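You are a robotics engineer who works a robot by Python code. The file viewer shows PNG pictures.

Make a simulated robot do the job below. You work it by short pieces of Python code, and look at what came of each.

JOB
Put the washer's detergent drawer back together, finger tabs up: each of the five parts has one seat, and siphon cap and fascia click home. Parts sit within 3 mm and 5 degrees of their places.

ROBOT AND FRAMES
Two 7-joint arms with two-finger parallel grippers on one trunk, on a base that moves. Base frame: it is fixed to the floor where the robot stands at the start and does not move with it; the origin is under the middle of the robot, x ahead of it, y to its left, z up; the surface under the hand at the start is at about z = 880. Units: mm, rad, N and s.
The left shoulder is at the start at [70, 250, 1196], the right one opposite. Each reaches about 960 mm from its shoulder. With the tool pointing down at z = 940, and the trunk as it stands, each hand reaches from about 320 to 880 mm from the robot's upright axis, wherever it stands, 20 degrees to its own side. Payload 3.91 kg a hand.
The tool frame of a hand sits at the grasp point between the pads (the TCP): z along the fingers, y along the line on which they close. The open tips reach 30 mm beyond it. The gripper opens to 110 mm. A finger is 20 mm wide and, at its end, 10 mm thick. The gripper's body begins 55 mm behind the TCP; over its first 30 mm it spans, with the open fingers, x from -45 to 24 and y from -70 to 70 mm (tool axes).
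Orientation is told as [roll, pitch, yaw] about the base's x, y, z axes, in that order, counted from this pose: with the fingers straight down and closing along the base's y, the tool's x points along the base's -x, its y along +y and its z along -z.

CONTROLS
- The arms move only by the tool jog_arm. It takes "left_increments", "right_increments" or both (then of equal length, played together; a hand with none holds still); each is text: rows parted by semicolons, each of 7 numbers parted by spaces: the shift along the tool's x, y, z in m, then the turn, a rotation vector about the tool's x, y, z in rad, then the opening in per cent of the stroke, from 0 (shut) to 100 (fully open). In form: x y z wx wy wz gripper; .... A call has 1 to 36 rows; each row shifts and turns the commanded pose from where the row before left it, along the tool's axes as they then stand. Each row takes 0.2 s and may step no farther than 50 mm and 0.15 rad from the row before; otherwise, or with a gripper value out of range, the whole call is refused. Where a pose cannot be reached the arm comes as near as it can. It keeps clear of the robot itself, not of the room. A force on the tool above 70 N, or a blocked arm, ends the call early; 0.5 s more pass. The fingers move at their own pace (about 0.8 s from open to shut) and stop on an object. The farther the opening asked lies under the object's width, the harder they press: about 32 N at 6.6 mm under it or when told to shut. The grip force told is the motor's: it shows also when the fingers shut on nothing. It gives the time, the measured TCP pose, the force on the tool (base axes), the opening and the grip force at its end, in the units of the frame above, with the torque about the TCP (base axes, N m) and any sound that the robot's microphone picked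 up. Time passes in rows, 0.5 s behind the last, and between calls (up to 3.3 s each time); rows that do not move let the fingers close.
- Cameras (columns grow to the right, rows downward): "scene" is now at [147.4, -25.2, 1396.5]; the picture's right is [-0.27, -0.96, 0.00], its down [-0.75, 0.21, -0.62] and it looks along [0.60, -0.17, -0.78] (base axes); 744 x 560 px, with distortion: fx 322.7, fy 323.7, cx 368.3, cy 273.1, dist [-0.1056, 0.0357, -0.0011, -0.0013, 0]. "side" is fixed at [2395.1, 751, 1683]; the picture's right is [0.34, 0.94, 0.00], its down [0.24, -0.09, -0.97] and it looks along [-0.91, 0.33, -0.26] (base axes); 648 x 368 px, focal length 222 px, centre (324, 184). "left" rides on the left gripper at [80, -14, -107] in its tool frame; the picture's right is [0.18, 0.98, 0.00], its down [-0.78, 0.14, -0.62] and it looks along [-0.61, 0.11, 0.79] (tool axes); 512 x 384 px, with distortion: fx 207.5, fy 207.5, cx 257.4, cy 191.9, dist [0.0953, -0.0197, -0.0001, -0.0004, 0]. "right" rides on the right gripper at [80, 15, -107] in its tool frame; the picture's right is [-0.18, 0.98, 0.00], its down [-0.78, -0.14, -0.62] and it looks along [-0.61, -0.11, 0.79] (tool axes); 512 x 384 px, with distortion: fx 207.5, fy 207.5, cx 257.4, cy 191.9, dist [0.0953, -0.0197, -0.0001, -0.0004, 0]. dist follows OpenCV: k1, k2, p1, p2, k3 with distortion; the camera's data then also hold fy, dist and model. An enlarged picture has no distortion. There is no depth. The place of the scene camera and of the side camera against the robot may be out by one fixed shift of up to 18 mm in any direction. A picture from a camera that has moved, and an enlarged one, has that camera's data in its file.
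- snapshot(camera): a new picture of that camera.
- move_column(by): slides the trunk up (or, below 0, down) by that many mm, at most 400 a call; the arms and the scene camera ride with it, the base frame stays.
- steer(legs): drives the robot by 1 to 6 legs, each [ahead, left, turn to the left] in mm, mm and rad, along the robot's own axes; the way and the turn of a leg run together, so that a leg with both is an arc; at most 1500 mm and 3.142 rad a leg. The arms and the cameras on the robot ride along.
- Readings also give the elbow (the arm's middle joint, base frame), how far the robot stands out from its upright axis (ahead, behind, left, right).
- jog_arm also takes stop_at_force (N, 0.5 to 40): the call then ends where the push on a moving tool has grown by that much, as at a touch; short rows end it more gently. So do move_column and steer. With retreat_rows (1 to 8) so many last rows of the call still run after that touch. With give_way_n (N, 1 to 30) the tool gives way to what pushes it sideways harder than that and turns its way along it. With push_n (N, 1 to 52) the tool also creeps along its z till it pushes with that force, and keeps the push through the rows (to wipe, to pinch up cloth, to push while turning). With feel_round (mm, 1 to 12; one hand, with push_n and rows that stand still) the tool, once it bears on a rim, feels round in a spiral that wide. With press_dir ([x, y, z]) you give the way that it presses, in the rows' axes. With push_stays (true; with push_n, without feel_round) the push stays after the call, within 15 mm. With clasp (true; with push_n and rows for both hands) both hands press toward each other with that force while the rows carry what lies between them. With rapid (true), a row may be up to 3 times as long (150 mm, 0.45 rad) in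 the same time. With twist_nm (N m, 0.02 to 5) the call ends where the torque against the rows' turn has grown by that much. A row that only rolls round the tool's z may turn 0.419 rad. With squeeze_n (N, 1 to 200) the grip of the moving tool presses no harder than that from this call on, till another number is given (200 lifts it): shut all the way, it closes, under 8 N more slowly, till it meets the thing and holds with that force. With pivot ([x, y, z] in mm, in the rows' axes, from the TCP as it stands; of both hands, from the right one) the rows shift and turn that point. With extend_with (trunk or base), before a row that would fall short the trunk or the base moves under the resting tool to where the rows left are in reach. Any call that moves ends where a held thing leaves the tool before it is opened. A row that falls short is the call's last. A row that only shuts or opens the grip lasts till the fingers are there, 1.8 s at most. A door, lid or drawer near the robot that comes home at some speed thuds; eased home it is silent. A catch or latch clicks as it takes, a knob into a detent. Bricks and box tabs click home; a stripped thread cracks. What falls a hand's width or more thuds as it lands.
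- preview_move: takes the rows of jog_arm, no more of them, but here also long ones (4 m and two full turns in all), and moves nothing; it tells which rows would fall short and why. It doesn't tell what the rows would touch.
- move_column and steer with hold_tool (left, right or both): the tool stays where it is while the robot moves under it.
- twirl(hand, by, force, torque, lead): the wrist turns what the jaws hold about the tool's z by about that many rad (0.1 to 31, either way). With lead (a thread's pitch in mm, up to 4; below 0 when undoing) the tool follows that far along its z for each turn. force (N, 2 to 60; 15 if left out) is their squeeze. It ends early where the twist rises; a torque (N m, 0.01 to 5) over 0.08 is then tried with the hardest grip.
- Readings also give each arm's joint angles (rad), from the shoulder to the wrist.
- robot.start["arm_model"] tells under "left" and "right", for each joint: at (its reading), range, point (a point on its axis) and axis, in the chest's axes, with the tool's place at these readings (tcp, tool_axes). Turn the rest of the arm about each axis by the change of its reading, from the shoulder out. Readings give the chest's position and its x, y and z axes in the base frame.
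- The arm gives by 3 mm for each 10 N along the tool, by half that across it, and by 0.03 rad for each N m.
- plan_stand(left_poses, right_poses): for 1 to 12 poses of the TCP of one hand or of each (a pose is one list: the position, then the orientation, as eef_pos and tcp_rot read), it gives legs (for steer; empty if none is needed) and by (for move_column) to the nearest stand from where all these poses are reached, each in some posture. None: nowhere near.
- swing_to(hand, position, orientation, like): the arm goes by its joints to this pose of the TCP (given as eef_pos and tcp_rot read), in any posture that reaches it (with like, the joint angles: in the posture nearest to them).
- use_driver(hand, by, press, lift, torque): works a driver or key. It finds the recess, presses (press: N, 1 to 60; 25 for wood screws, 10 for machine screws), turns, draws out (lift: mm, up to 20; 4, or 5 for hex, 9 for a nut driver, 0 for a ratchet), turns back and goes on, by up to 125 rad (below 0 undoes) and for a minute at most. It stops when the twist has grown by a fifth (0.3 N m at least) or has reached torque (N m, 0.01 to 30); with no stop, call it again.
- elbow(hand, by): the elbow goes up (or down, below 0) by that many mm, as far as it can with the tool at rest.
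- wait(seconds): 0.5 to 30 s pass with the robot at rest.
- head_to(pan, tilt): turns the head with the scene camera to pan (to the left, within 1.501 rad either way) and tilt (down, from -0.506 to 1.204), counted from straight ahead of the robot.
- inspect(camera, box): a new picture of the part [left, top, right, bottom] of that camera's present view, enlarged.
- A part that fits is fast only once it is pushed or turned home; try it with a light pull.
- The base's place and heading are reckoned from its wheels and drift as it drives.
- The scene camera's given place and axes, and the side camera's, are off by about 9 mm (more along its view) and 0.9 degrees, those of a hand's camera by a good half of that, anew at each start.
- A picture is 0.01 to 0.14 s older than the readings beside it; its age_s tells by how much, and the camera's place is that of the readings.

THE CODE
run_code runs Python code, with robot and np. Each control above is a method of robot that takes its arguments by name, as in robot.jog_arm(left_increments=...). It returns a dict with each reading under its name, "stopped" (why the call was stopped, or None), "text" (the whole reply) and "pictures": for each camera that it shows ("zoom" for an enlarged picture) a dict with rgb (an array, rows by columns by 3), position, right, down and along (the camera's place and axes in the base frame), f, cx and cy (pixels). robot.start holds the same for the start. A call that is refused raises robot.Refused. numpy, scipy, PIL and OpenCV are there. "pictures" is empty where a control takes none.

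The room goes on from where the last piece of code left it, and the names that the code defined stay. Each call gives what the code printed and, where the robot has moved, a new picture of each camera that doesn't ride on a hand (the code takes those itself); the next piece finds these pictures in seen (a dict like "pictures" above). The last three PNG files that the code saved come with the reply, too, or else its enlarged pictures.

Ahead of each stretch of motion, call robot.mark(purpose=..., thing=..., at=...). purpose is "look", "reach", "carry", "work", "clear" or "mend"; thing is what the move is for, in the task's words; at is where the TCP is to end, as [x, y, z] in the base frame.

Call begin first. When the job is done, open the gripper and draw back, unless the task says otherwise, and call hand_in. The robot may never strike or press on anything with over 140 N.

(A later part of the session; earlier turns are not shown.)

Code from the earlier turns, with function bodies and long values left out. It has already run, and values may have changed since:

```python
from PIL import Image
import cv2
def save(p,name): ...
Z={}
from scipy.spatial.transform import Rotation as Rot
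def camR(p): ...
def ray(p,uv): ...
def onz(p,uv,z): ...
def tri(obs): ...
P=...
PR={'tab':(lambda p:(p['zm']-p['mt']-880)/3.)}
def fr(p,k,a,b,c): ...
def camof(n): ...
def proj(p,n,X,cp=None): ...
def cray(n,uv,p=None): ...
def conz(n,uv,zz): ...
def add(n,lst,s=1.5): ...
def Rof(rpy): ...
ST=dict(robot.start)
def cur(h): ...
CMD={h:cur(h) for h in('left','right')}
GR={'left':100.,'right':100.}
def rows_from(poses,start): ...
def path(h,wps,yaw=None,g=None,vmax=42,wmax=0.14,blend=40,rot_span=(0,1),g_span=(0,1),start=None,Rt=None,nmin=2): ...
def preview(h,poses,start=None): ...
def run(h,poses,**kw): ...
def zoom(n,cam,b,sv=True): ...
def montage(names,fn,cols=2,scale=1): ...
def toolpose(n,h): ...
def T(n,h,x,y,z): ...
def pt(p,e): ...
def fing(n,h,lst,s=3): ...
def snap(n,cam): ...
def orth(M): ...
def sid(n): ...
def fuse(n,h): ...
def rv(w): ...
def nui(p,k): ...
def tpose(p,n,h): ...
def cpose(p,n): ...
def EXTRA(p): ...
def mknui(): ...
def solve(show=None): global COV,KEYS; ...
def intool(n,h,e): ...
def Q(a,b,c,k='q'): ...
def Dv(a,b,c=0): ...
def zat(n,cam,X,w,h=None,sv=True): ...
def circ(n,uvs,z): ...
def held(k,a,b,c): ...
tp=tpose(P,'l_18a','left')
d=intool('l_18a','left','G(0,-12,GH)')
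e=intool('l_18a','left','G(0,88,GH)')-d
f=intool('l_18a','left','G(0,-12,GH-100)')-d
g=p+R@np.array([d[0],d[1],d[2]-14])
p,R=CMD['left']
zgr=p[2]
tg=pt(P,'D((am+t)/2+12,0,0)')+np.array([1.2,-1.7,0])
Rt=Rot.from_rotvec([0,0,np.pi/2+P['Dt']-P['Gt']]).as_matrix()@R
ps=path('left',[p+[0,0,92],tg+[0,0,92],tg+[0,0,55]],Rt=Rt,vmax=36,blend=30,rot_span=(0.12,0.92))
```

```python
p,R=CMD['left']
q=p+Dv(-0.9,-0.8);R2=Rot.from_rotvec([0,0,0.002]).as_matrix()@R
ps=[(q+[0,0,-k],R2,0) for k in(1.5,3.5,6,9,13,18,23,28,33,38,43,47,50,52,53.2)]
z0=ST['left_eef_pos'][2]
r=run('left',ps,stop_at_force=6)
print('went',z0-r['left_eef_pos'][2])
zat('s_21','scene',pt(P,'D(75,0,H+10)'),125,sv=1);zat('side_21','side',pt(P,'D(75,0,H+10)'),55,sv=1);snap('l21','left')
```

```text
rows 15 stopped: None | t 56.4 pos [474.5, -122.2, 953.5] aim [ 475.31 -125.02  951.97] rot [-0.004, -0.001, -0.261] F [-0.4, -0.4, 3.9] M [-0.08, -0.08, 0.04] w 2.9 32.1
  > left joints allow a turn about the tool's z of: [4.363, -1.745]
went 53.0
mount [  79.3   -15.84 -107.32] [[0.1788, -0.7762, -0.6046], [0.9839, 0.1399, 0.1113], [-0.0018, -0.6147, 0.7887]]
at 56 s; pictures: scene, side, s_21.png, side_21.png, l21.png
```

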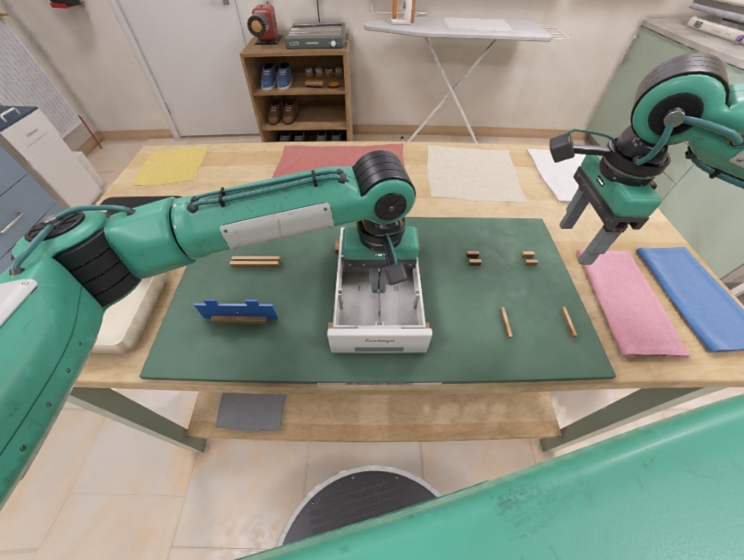

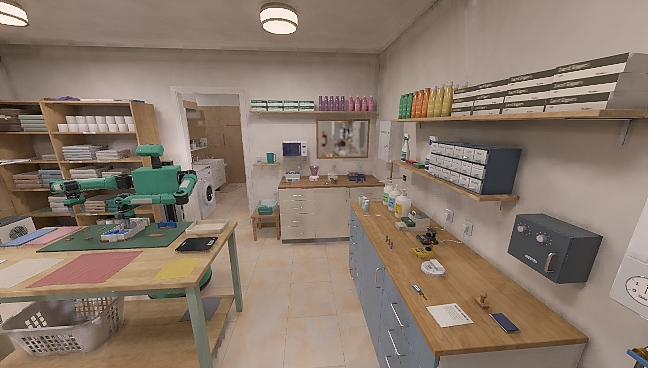

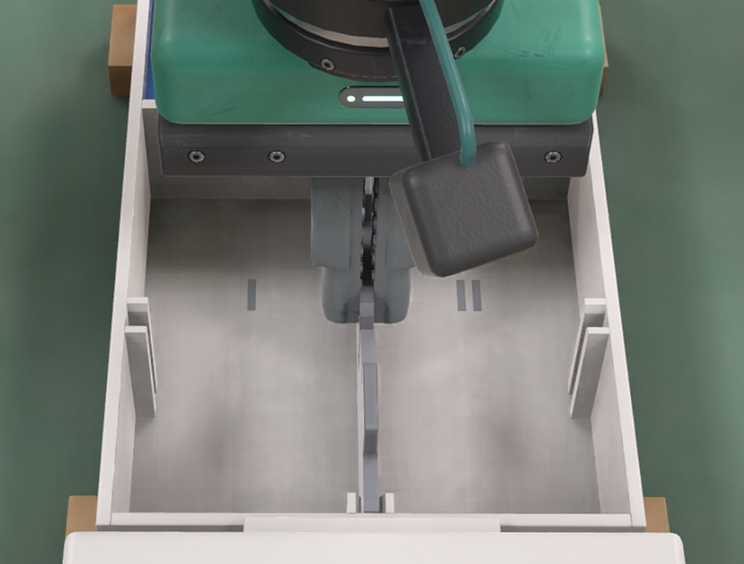

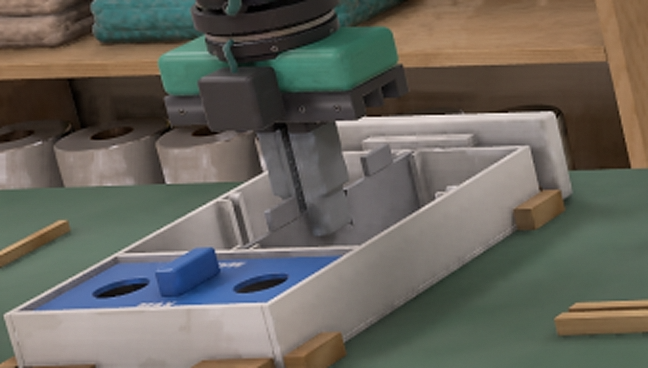

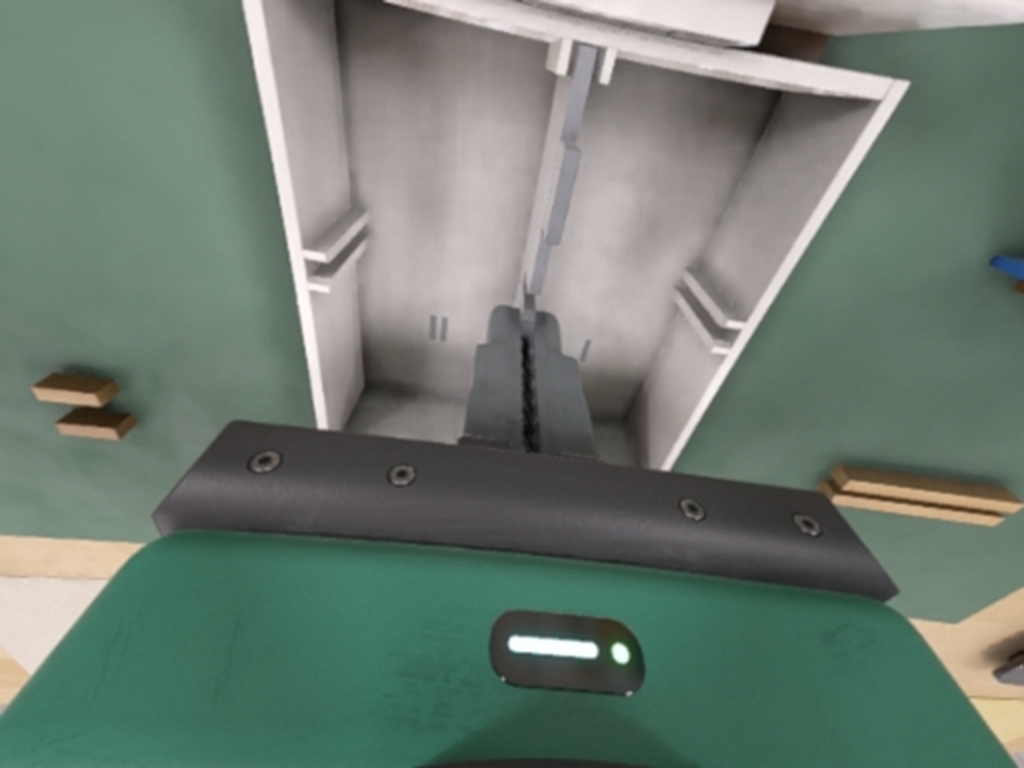

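```python
p,R=CMD['left'];p=p+[0,0,0.8]
robot.mark(purpose='clear',thing='grey divider',at=list(p))
r=run('left',[(p,R,22)])
OFF=np.array([0.7,-1.5,-1.0])
k=pt(P,'B(0,17,BH)')+OFF
robot.mark(purpose='reach',thing='blue divider',at=list(k+[0,0,14]))
ps=path('left',[p+[0,0,68],k+[0,0,84],k+[0,0,50]],yaw=P['Bt']-np.pi/2,vmax=36,blend=26,rot_span=(0.13,0.95))
preview('left',ps)
r=run('left',ps)
snap('l22','left')
zat('l_22a','left',pt(P,'B(0,BL-8,BH)'),80,sv=0);zat('l_22b','left',pt(P,'B(0,-BL+30,BH)'),90,sv=0)
montage(['l_22'+s for s in 'ab'],'m.png')
zat('s_22','scene',pt(P,'D(75,0,H-10)'),135,sv=1);
```

```text
rows 1 stopped: None | t 57.4 pos [474.6, -122.3, 953.5] aim [ 475.31 -125.02  952.77] rot [-0.004, 0.001, -0.261] F [0.4, -0.1, -0.3] M [0.01, 0.01, 0.01] w 23.7 0.1
  > left joints allow a turn about the tool's z of: [4.363, -1.745]
19 every row is in reach
rows 19 stopped: None | t 61.8 pos [499.2, 147.8, 987.0] aim [500.88 144.9  986.18] rot [-0.003, 0.0, -1.832] F [-0.2, 0.6, -0.5] M [-0.02, -0.01, 0.02] w 23.7 0.1
  > left joints allow a turn about the tool's z of: [2.443, -3.491]
mount [  80.09  -12.82 -106.16] [[0.1789, -0.7758, -0.6051], [0.9839, 0.1418, 0.1091], [0.0012, -0.6149, 0.7886]]
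at 62 s; pictures: scene, side, l22.png, m.png, s_22.png
```

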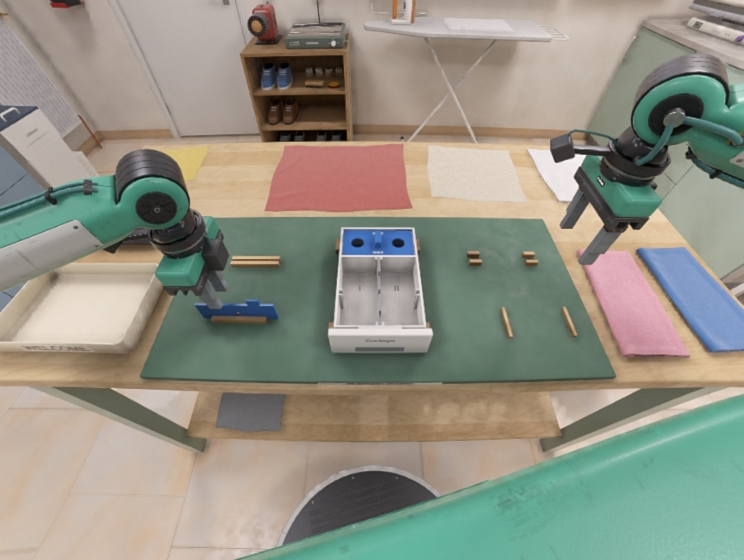

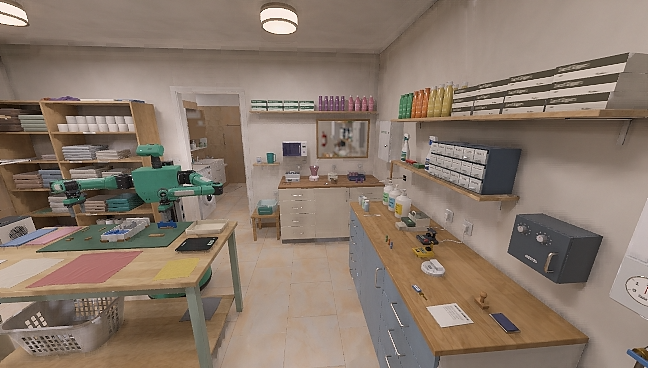

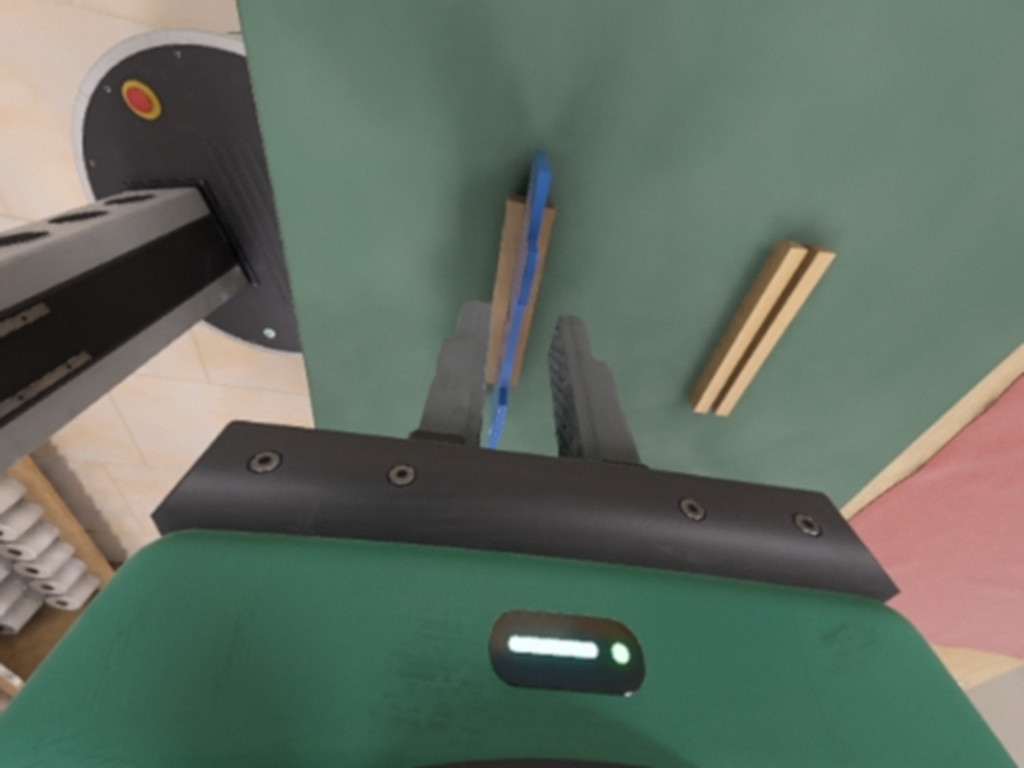

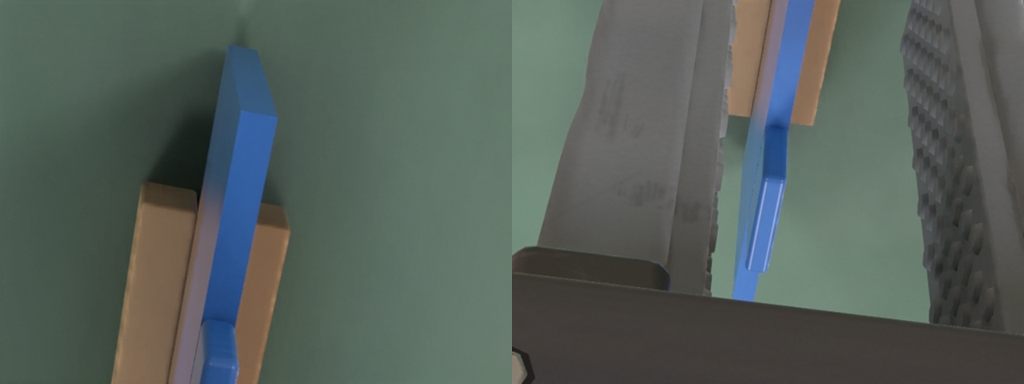

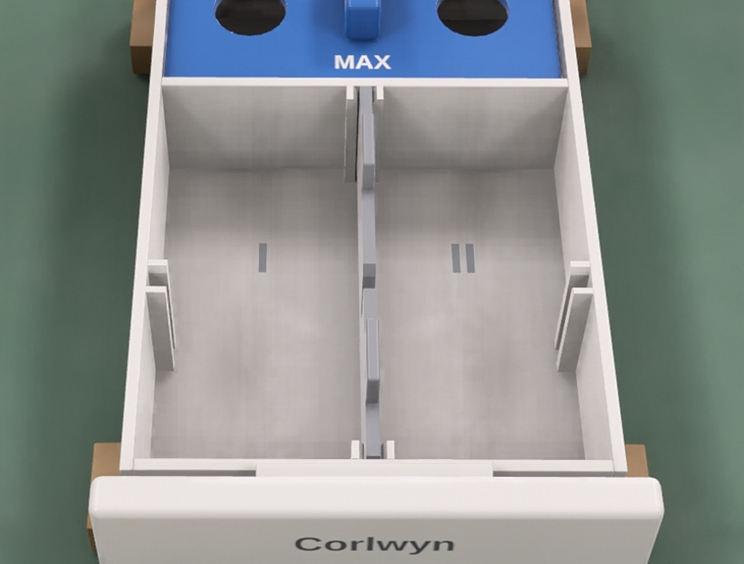

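```python
add('l_22a',[('B(-Bth,BL,BH)',(242,111)),('B(Bth,BL,BH)',(277,117))],1.5)
add('l_22b',[('B(0,-Bt1-Btw+0.3,BH+Bth2-0.3)',(245,272))],2)
solve(show='zm|B|left')
def onplane(n,uv,k,a):
    o,d=cray(n,uv);O_=fr(P,k,a,0,0);nrm=fr(P,k,a+1,0,0)-O_;X=o+d*((O_-o)@nrm)/(d@nrm);return (X-O_)@(fr(P,k,a,1,0)-O_),X[2]-P['zm']
sl=[onplane('s_bl',uv,'B',-2) for uv in((281,376),(300,376))];print('slot',sl)
assert abs(sl[0][0]+sl[1][0])/2<1
tp=tpose(P,'l_22a','left');print(tp[0],CMD['left'][0])
d=intool('l_22a','left','B(0,17,BH)');e=intool('l_22a','left','B(0,117,BH)')-d;f=intool('l_22a','left','B(0,17,BH-100)')-d;print(d,e,f)
assert np.hypot(d[0],d[1])<4 and 45<d[2]<55
p,R=CMD['left']
g=p+R@np.array([d[0],d[1],d[2]-12])
Rt=R@Rot.from_rotvec([0,0,np.arctan2(e[1],e[0])]).as_matrix()
ps=path('left',[g],g=18,vmax=14,Rt=Rt)
ps+=[(ps[-1][0],ps[-1][1],0)]
r=run('left',ps)
snap('l23','left')
```

```text
cost 107.82431217702634 328
zm=892.31(0.6); Bx=495.43(0.3); By=130.04(0.3); Bt=-14.64(0.1); BL=69.36(0.2); BH=44.96(0.4); Bth=1.96(0.1); Bt1=35.81(0.2); Btw=11.27(0.2); Bth2=13.05(0.4); left0=-2.56(0.3); left1=2.47(0.4); left2=-1.78(0.5); left3=12.55(1.5); left4=-2.99(1.3); left5=3.06(1.0)
slot [(np.float64(2.2665927290391843), np.float64(24.583686405742128)), (np.float64(-3.4747821705038846), np.float64(24.61930778040744))]
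[500.61 147.22 986.7 ] [500.88 144.9  986.18]
[-0.84 -0.45 49.43] [100.    -0.49  -0.2 ] [  0.2    0.43 100.  ]
rows 5 stopped: None | t 63.5 pos [500.0, 147.5, 947.8] aim [500.24 144.21 948.74] rot [-0.008, -0.002, -1.822] F [0.4, 2.5, 2.1] M [-0.01, 0.05, -0.04] w 3.5 32.0
  > left joints allow a turn about the tool's z of: [2.443, -3.665]
mount [  79.95  -14.33 -109.25] [[0.1787, -0.7769, -0.6037], [0.9839, 0.1393, 0.112], [-0.0029, -0.614, 0.7893]]
at 64 s; pictures: scene, side, l23.png
```

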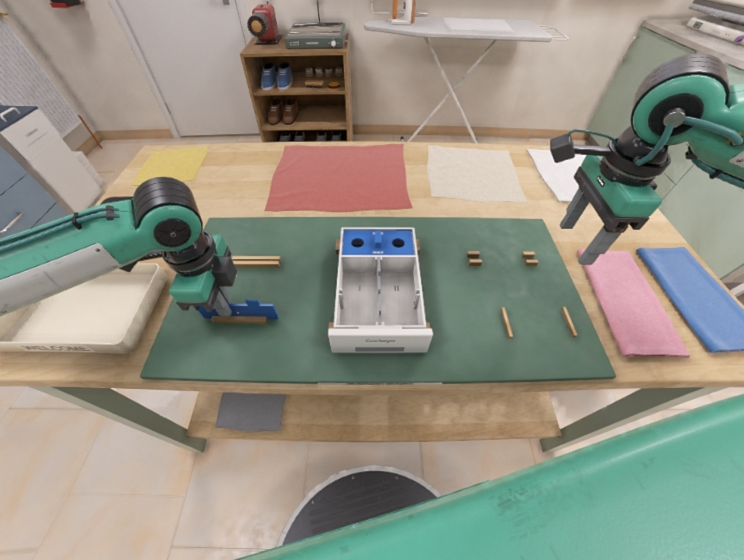

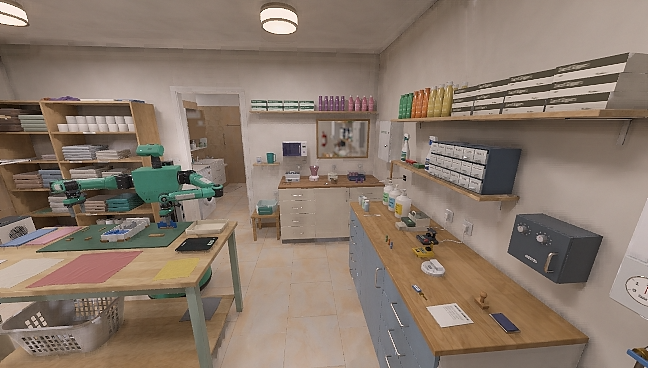

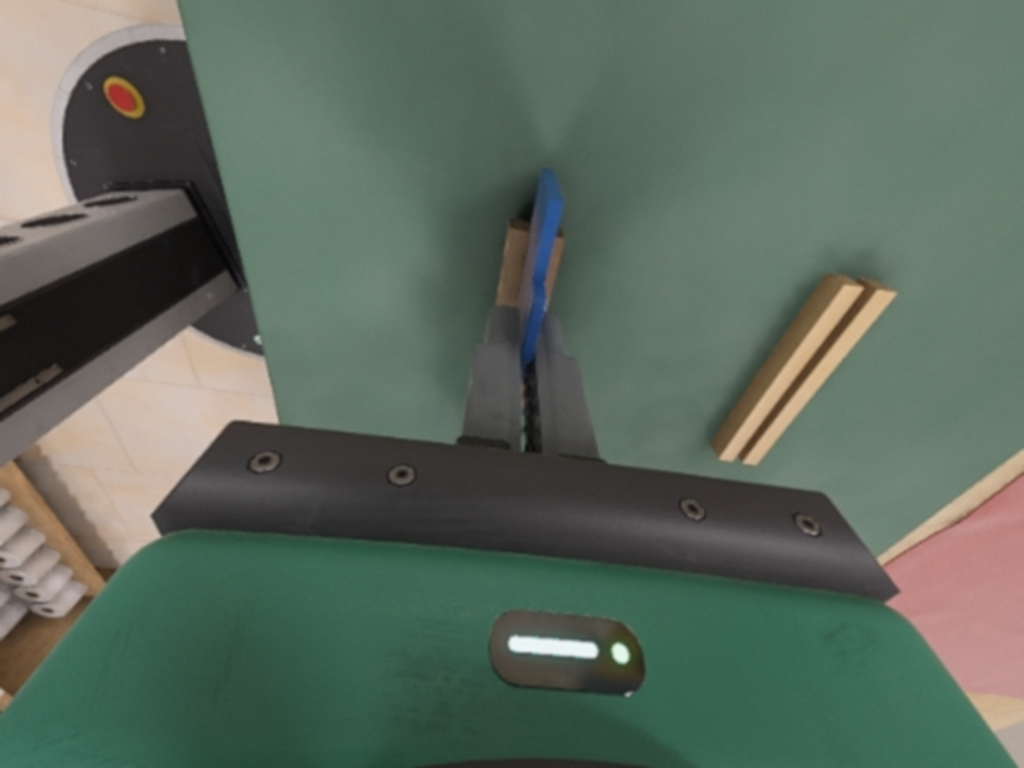

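```python
p,R=CMD['left'];zb=p[2]
tg=pt(P,'D(ag,17,0)')+np.array([0.4,-2.3,0]);tg[2]=zb
robot.mark(purpose='carry',thing='blue divider',at=list(tg+[0,0,4]))
Rt=Rot.from_rotvec([0,0,P['Dt']-P['Bt']-0.002]).as_matrix()@R
ps=path('left',[p+[0,0,86],tg+[0,0,86],tg+[0,0,55]],Rt=Rt,vmax=34,blend=30)
preview('left',ps)
r=run('left',ps)
snap('l24','left')
zat('l_24a','left',pt(P,'D(ag,W/2-8,H+15)'),70,sv=0);zat('l_24b','left',pt(P,'D(0,W/2,H)'),70,sv=0);zat('l_24c','left',pt(P,'D(am,W/2,H)'),70,sv=0);zat('l_24d','left',pt(P,'D(am-15,10,H-15)'),100,sv=0)
montage(['l_24'+s for s in 'abcd'],'m.png')
zat('s_24','scene',pt(P,'D(ag,0,H+10)'),115,sv=1);zat('side_24','side',pt(P,'D(75,0,H+10)'),55,sv=0);
```

```text
14 every row is in reach
rows 14 stopped: None | t 66.8 pos [459.2, -101.8, 1003.9] aim [ 460.98 -103.59 1003.74] rot [-0.005, -0.002, -1.831] F [-0.5, 0.6, -0.6] M [0.01, -0.01, 0.01] w 3.0 32.0
  > left joints allow a turn about the tool's z of: [2.793, -3.142]
mount [  78.95  -13.75 -107.69] [[0.1784, -0.7775, -0.603], [0.984, 0.1414, 0.1087], [0.0007, -0.6127, 0.7903]]
at 67 s; pictures: scene, side, l24.png, m.png, s_24.png
```

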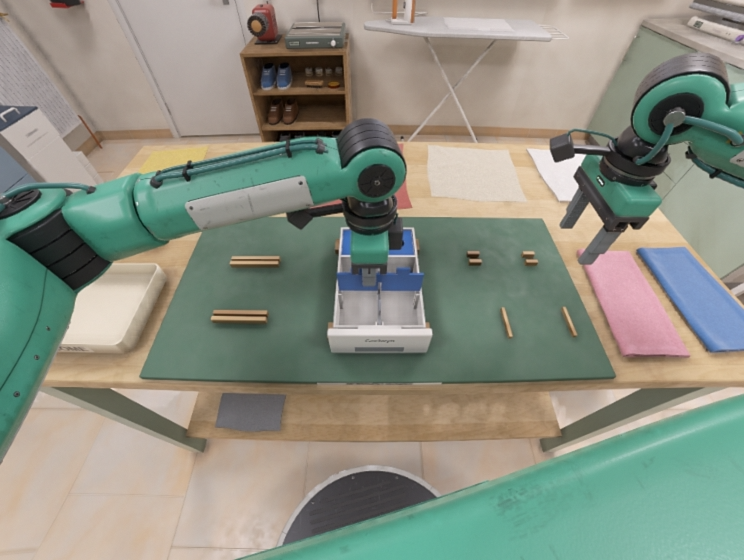

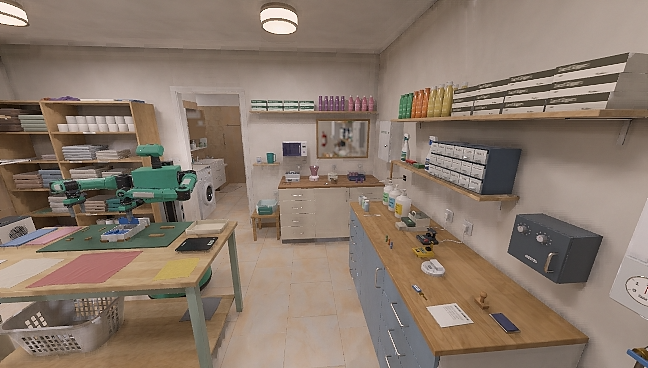

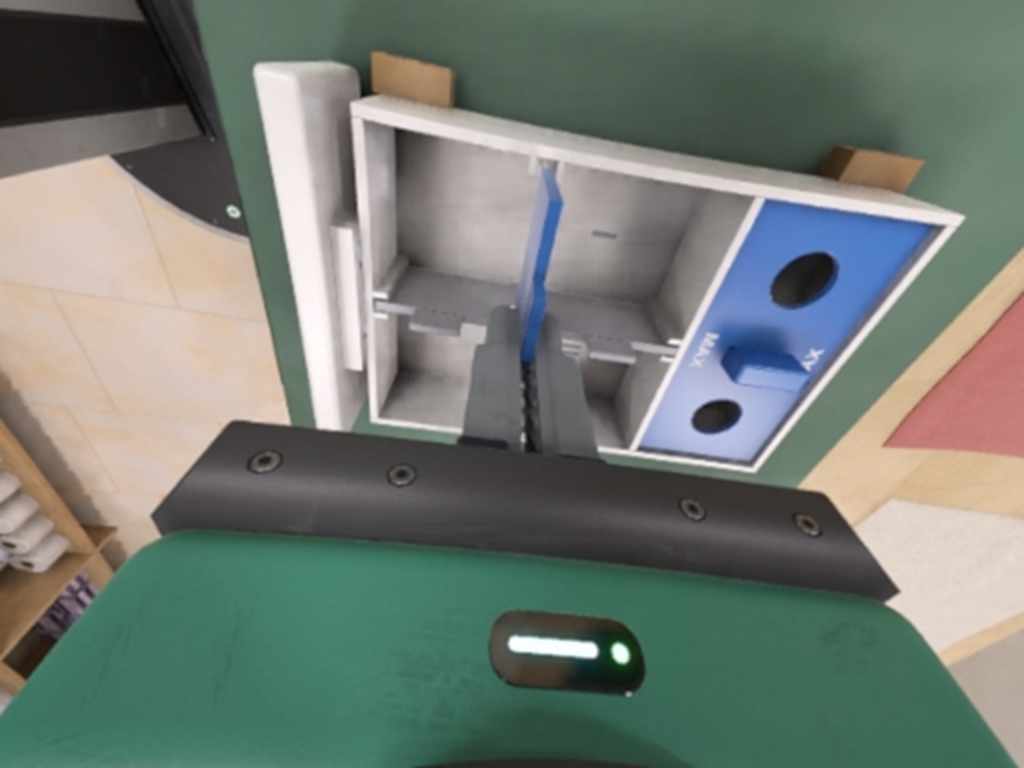

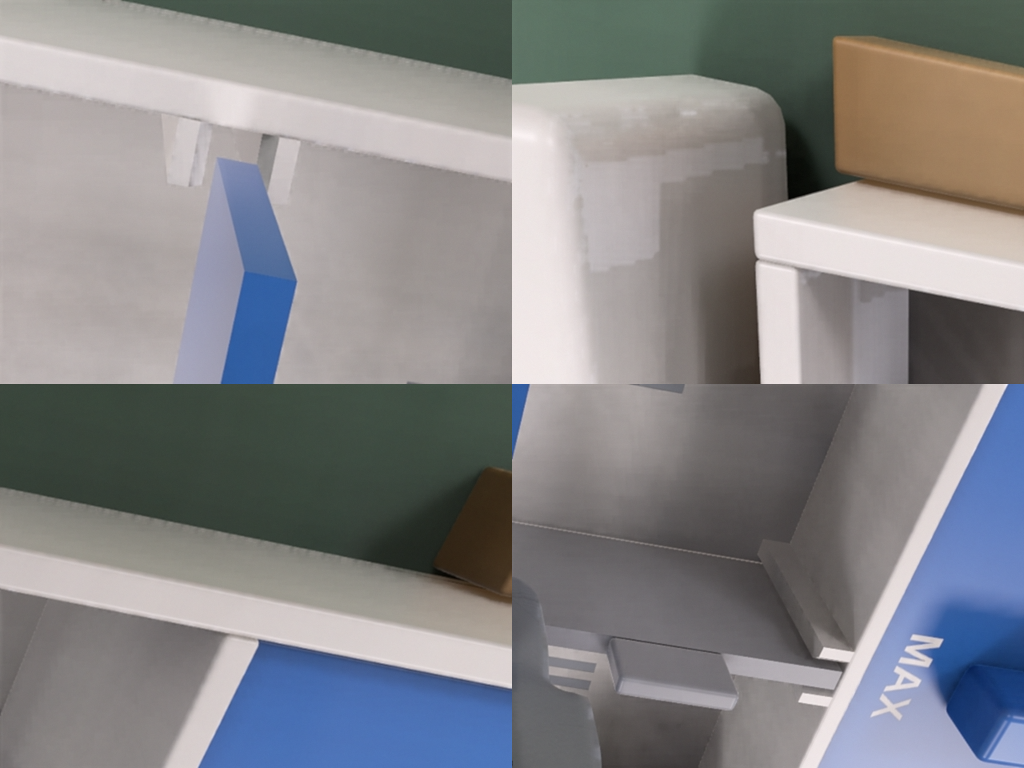

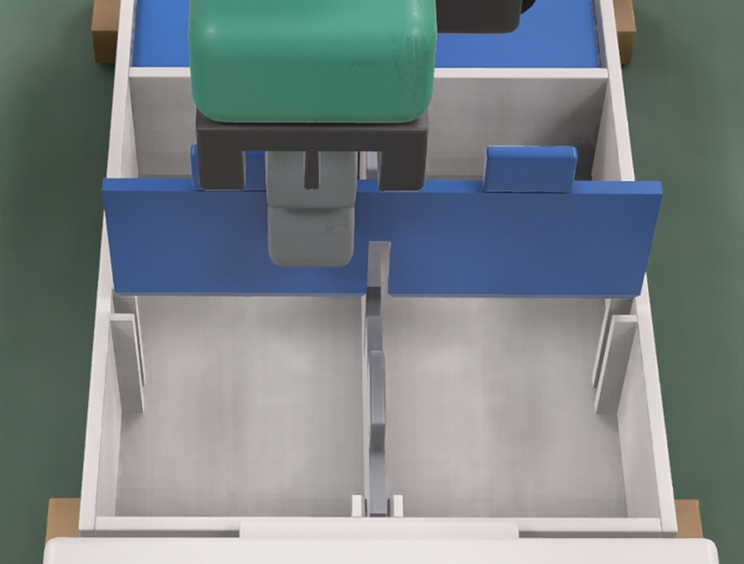

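```python
held('b',68.8,0,55)
PR['bz']=lambda p:(p['bc']-55)/0.8
P.update(Bch=2.)
PR['Bch']=lambda p:(p['Bch']-2)/1.
add('l_24a',[(Q('-Bth','BL','BH','b'),(245,272)),(Q('Bth','BL','BH','b'),(297,282)),(Q('-Bth','BL','Bch','b'),(218,157)),(Q('Bth','BL','Bch','b'),(256,164)),('D(ag-gw,W/2-t,H)',(178,117)),('D(ag+gw,W/2-t,H)',(301,140)),('D(ag-gw,W/2-t-gd,H)',(169,184)),('D(ag+gw,W/2-t-gd,H)',(288,205))],2)
add('l_24b',[('D(t,W/2-t,H)',(286,267)),('D(0,W/2-t,H)',(243,259))],2.5)
add('l_24c',[('D(am,W/2-t,H)',(226,250)),('D(am+t,W/2-t,H)',(259,256))],2.5)
add('l_24d',[('D(am-gd,gw,H)',(311,264)),('D(am,gw,H)',(342,268)),('D(am-gd,-gw,H)',(286,319))],2)
add('s_24',[('D(t+gd,gw,H)',(352,495)),('D(t+gd,-gw,H)',(403,495)),('D(am,W/2-t,H)',(128,76)),('D(am,-W/2+t,H)',(609,78)),('D(ag-gw,W/2-t-gd,H)',(134,320)),('D(ag-gw,-W/2+t+gd,H)',(613,322)),('D(0,W/2,H)',(79,529)),('D(0,-W/2,H)',(678,531)),
 (Q('Bth','BL','BH','b'),(103,178)),(Q('Bth','-BL','BH','b'),(662,181)),(Q('-Bth','BL','BH','b'),(102,190)),(Q('-Bth','-BL','BH','b'),(663.5,193)),(Q('-Bth','BL','Bch','b'),(114,292)),(Q('-Bth','-BL','Bch','b'),(641,294.5))],1.2)
solve(show='zm|B|D|b[abcr]|am|L|W|t$|H|ag')
```

```text
cost 115.59750283274565 357
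zm=892.38(0.6); Dx=389.55(0.3); Dy=-100.34(0.3); Dt=-14.70(0.1); L=227.21(0.4); W=147.50(0.2); H=49.04(0.3); t=3.93(0.1); am=148.62(0.2); ag=68.79(0.1); Bx=495.31(0.3); By=130.03(0.3); Bt=-14.63(0.1); BL=69.35(0.1); BH=44.99(0.3); Bth=1.95(0.1); Bt1=35.82(0.2); Btw=11.28(0.2); Bth2=13.08(0.4); ba=68.16(0.3); bb=-1.00(0.1); bc=54.88(0.5); bra=1.48(3.0); brb=1.87(3.6); brc=-2.67(3.1); Bch=1.78(0.5)
at 67 s; pictures: none, as the robot has not moved
```

```python
p,R=CMD['left']
q=p+Dv(0.6,1.0);R2=Rot.from_rotvec([0,0,0.002]).as_matrix()@R
ps=[(q+[0,0,-k],R2,0) for k in(1.5,3.5,6,9,13,18,23,28,33,38,43,47,50,51.5,52.6)]
z0=ST['left_eef_pos'][2]
r=run('left',ps,stop_at_force=6)
print('went',z0-r['left_eef_pos'][2])
zat('s_25','scene',pt(P,'D(75,0,H+10)'),125,sv=1);zat('side_25','side',pt(P,'D(75,0,H+10)'),55,sv=1);snap('l25','left')
```

```text
rows 15 stopped: None | t 69.9 pos [461.3, -99.3, 953.1] aim [ 461.81 -102.78  951.14] rot [-0.005, -0.002, -1.831] F [-1.4, -0.1, 5.2] M [0.02, 0.01, 0.0] w 3.0 32.0
  > left joints allow a turn about the tool's z of: [2.793, -3.316]
went 50.799999999999955
mount [  77.61  -14.53 -107.08] [[0.1787, -0.7768, -0.6038], [0.9839, 0.1409, 0.1099], [-0.0003, -0.6138, 0.7895]]
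at 70 s; pictures: scene, side, s_25.png, side_25.png, l25.png
```

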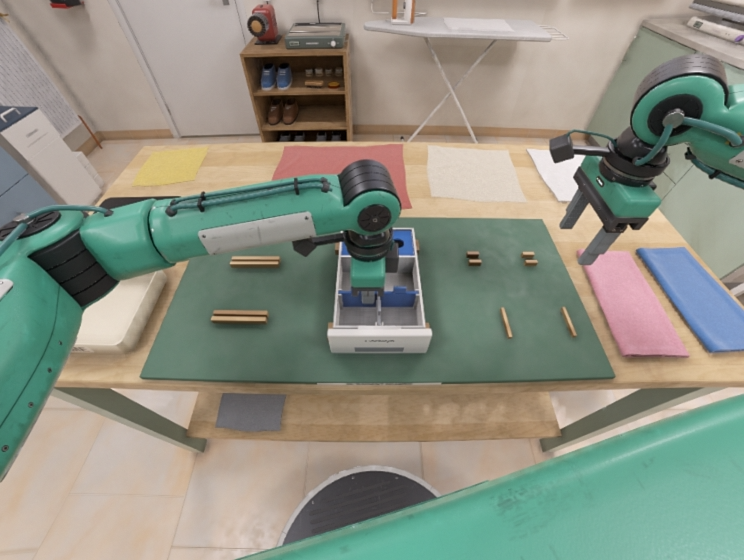

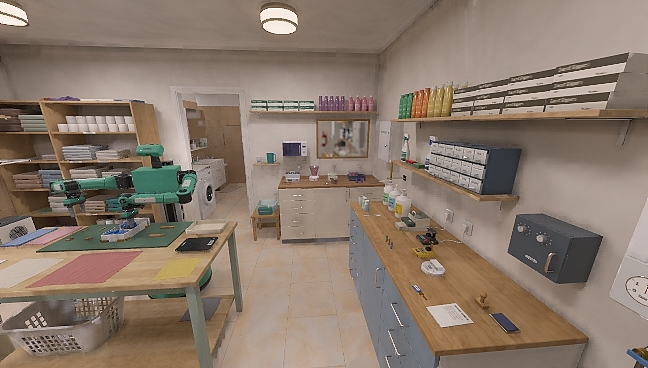

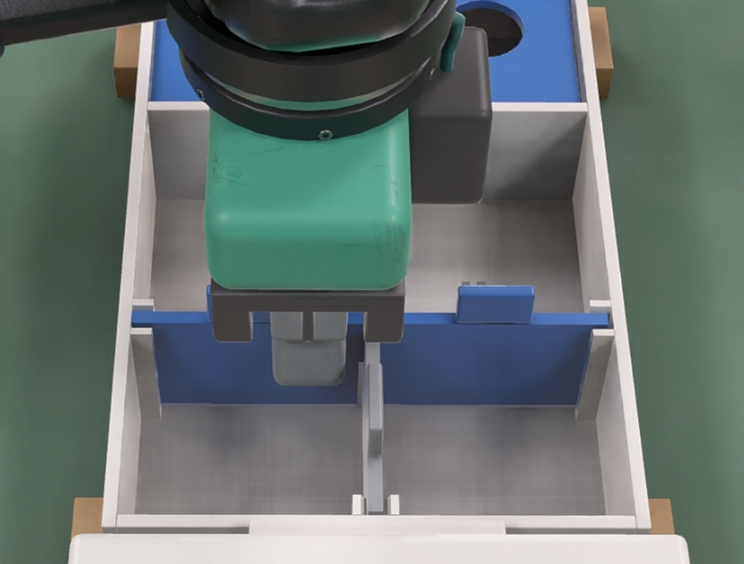

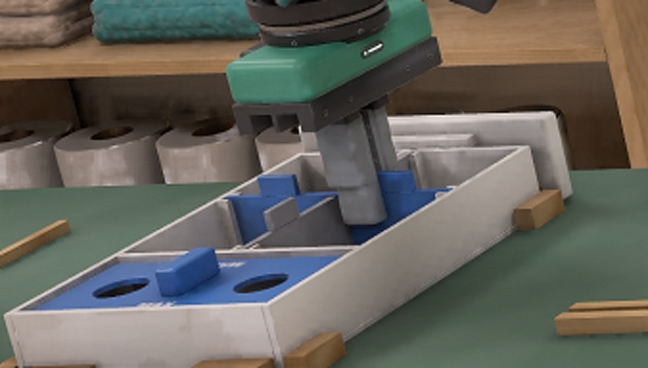

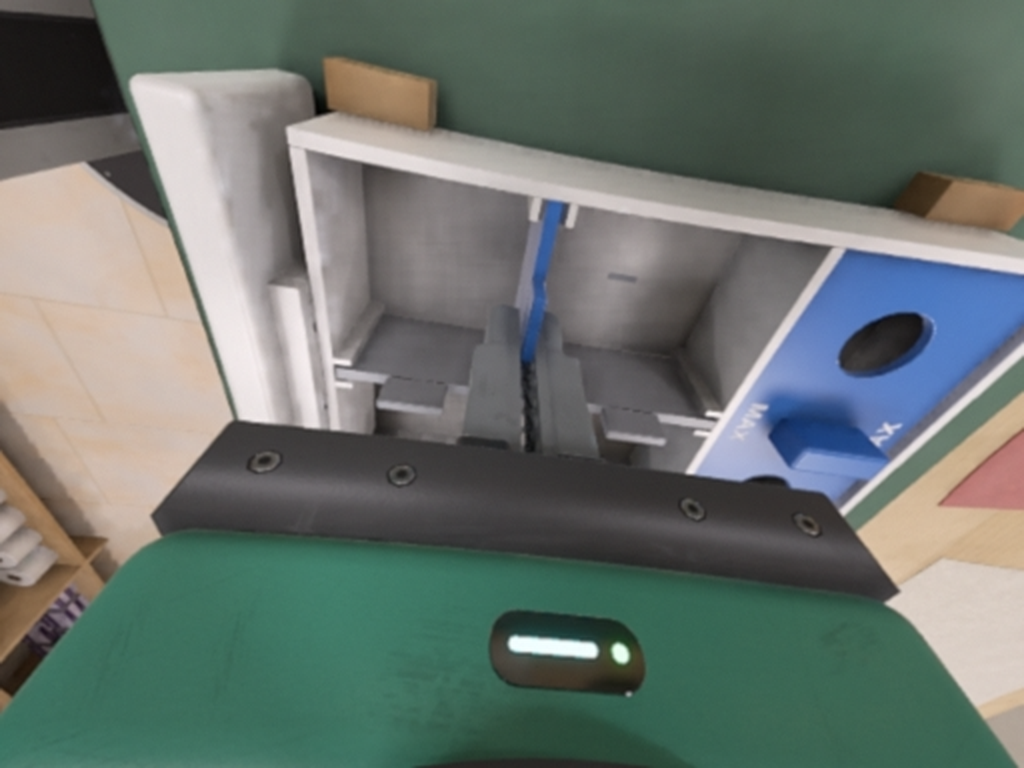

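```python
p,R=CMD['left'];p=p+[0,0,1.0]
park=np.array([480,190,1070.])
robot.mark(purpose='clear',thing='blue divider',at=list(park))
ps=[(p,R,22)];GR['left']=22
ps+=[(p+[0,0,0.5],R,22)]
ps+=path('left',[p+[0,0,85],park],start=(ps[-1][0],R),g=60,g_span=(0.25,1),blend=35)
r=run('left',ps)
zat('s_26','scene',pt(P,'D(95,0,H-15)'),180,sv=1);zat('side_26','side',pt(P,'D(105,0,H-10)'),62,sv=1)
im=Z['s_26']['rgb'].copy()
ref=[('D(L,W/2,H)'),('D(L,-W/2,H)')]
exp=['D(ag,BL,fl+BH)','D(ag,-BL,fl+BH)','D(ag,Bt1,fl+BH+Bth2)','D(ag,-Bt1,fl+BH+Bth2)','D(76.3-GL,0,fl+GH)','D(76.3-Gt1-Gtw,0,fl+GH+Gth2)','D(76.3-Gt2-Gtw,0,fl+GH+Gth2)','D(188+CW,CL,41+Cth)','D(188+CW,-CL,41+Cth)','D(188,Cho,41+Cth)','D(188,-Cho,41+Cth)','D(-21.6,Flw,Fl1)','D(-21.6,-Flw,Fl1)','D(-21.6,Flw,Fl0)','D(-21.6,-Flw,Fl0)']
for e in ref+exp:
    u=proj(P,'s_26',pt(P,e));cv2.circle(im,tuple(int(round(v)) for v in u),2,(255,0,0),-1)
Image.fromarray(im).resize((1488,1128),Image.LANCZOS).save('chk.png')
```

```text
rows 14 stopped: None | t 74.2 pos [480.0, 192.5, 1071.4] aim [ 480.  190. 1070.] rot [-0.004, -0.003, -1.832] F [0.1, -0.1, -0.1] M [-0.02, -0.02, -0.02] w 65.0 0.1
  > left joints allow a turn about the tool's z of: [2.443, -3.491]
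at 74 s; pictures: scene, side, s_26.png, side_26.png, chk.png
```

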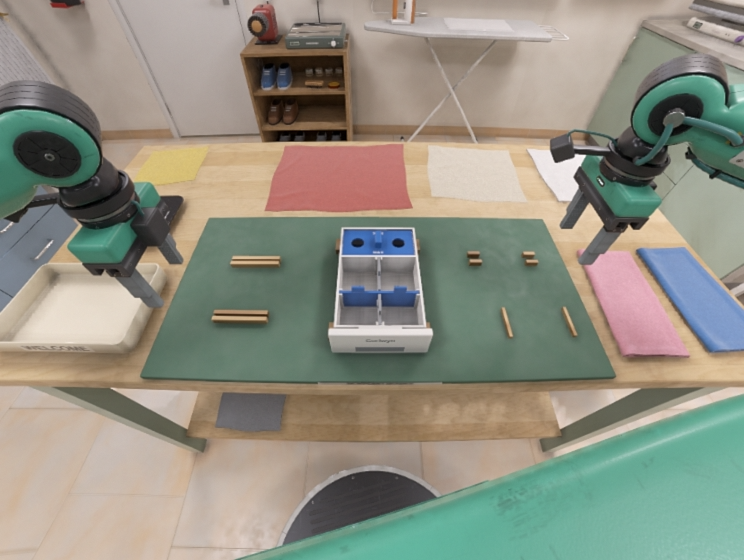

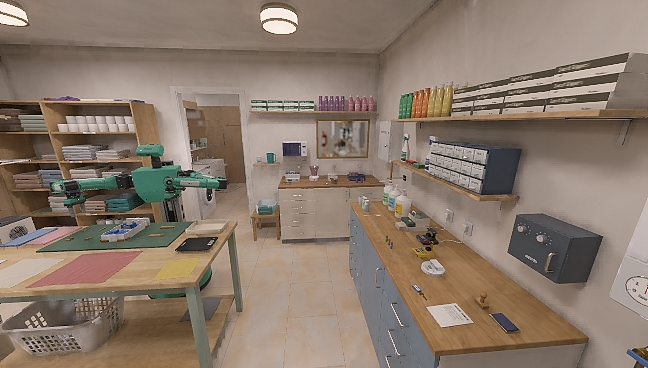

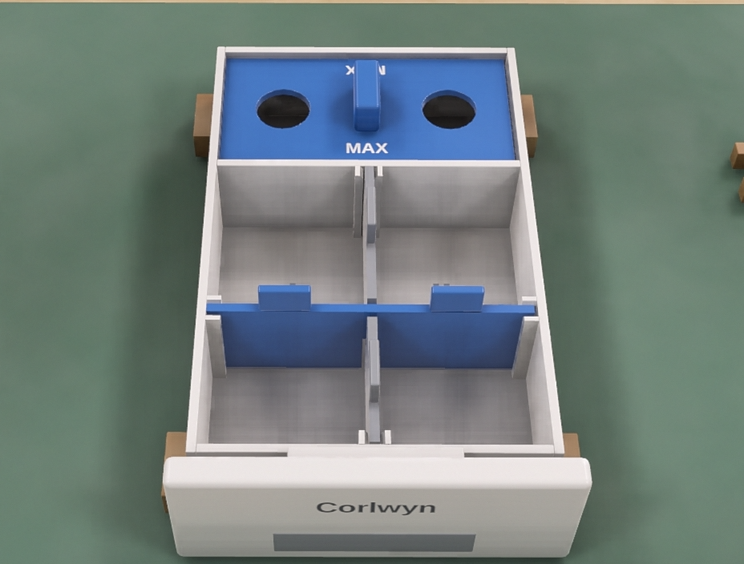

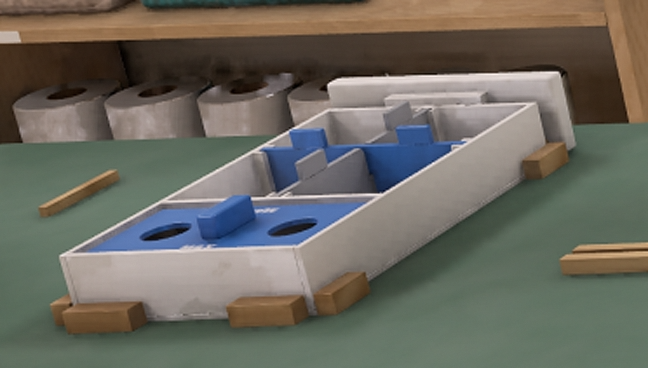

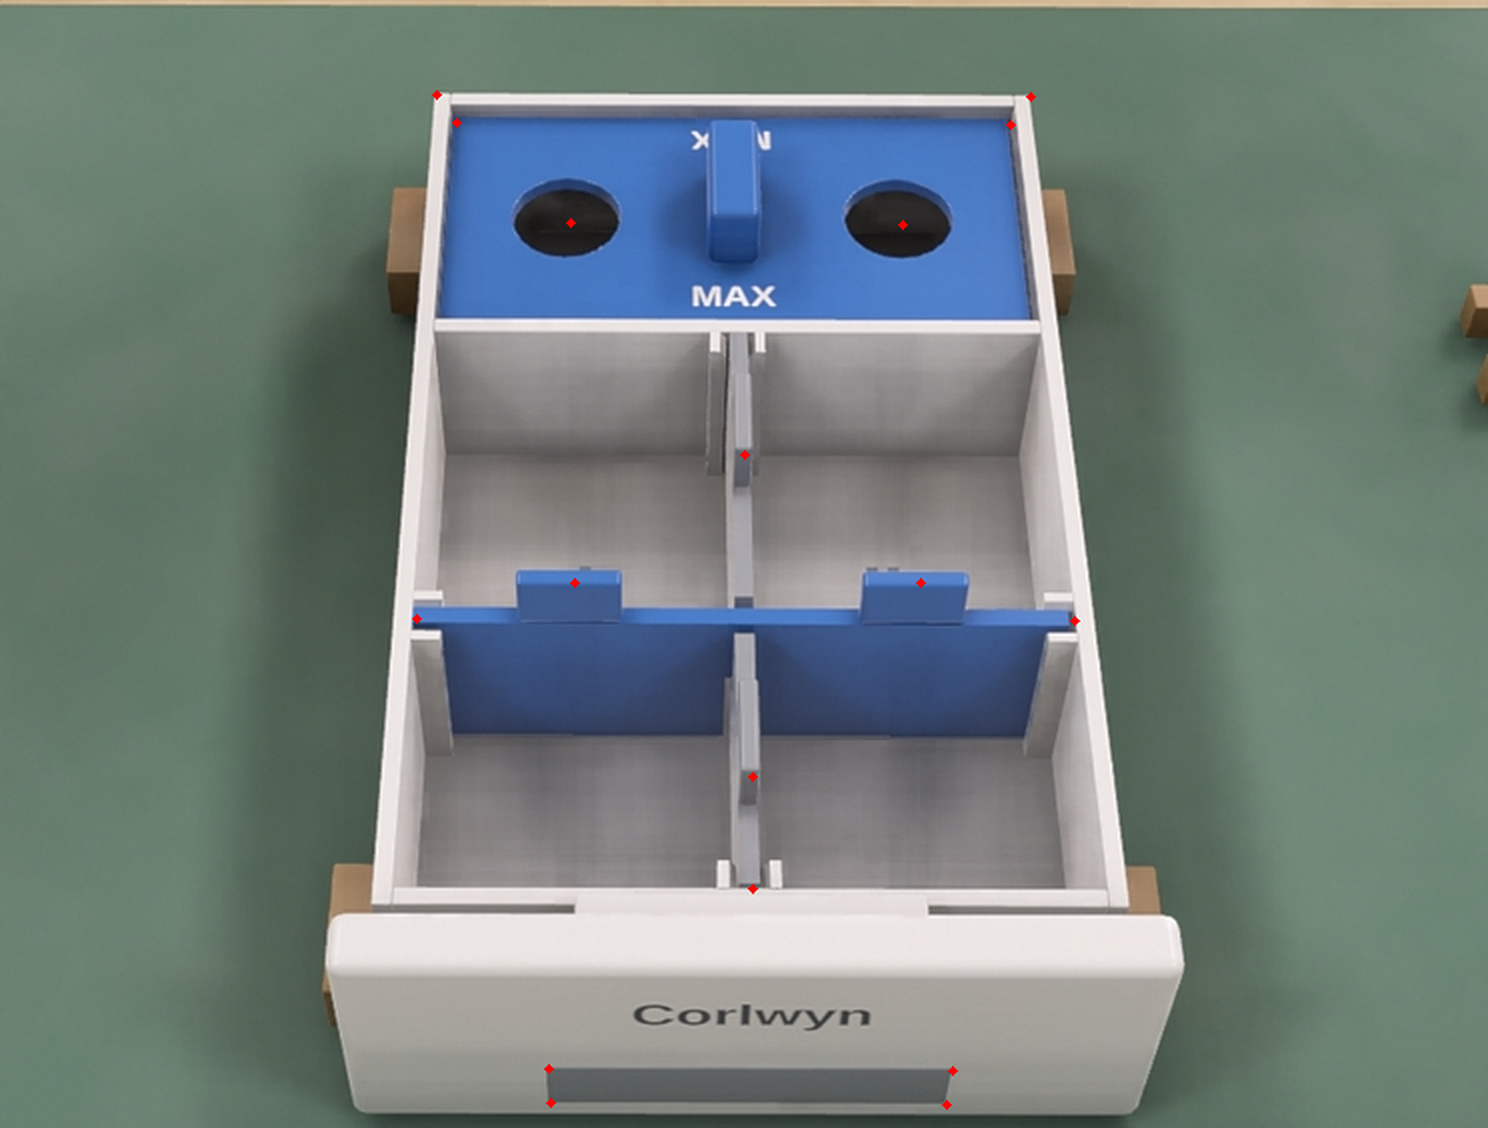

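Request:
hand_in()

```text
Handed in.
```

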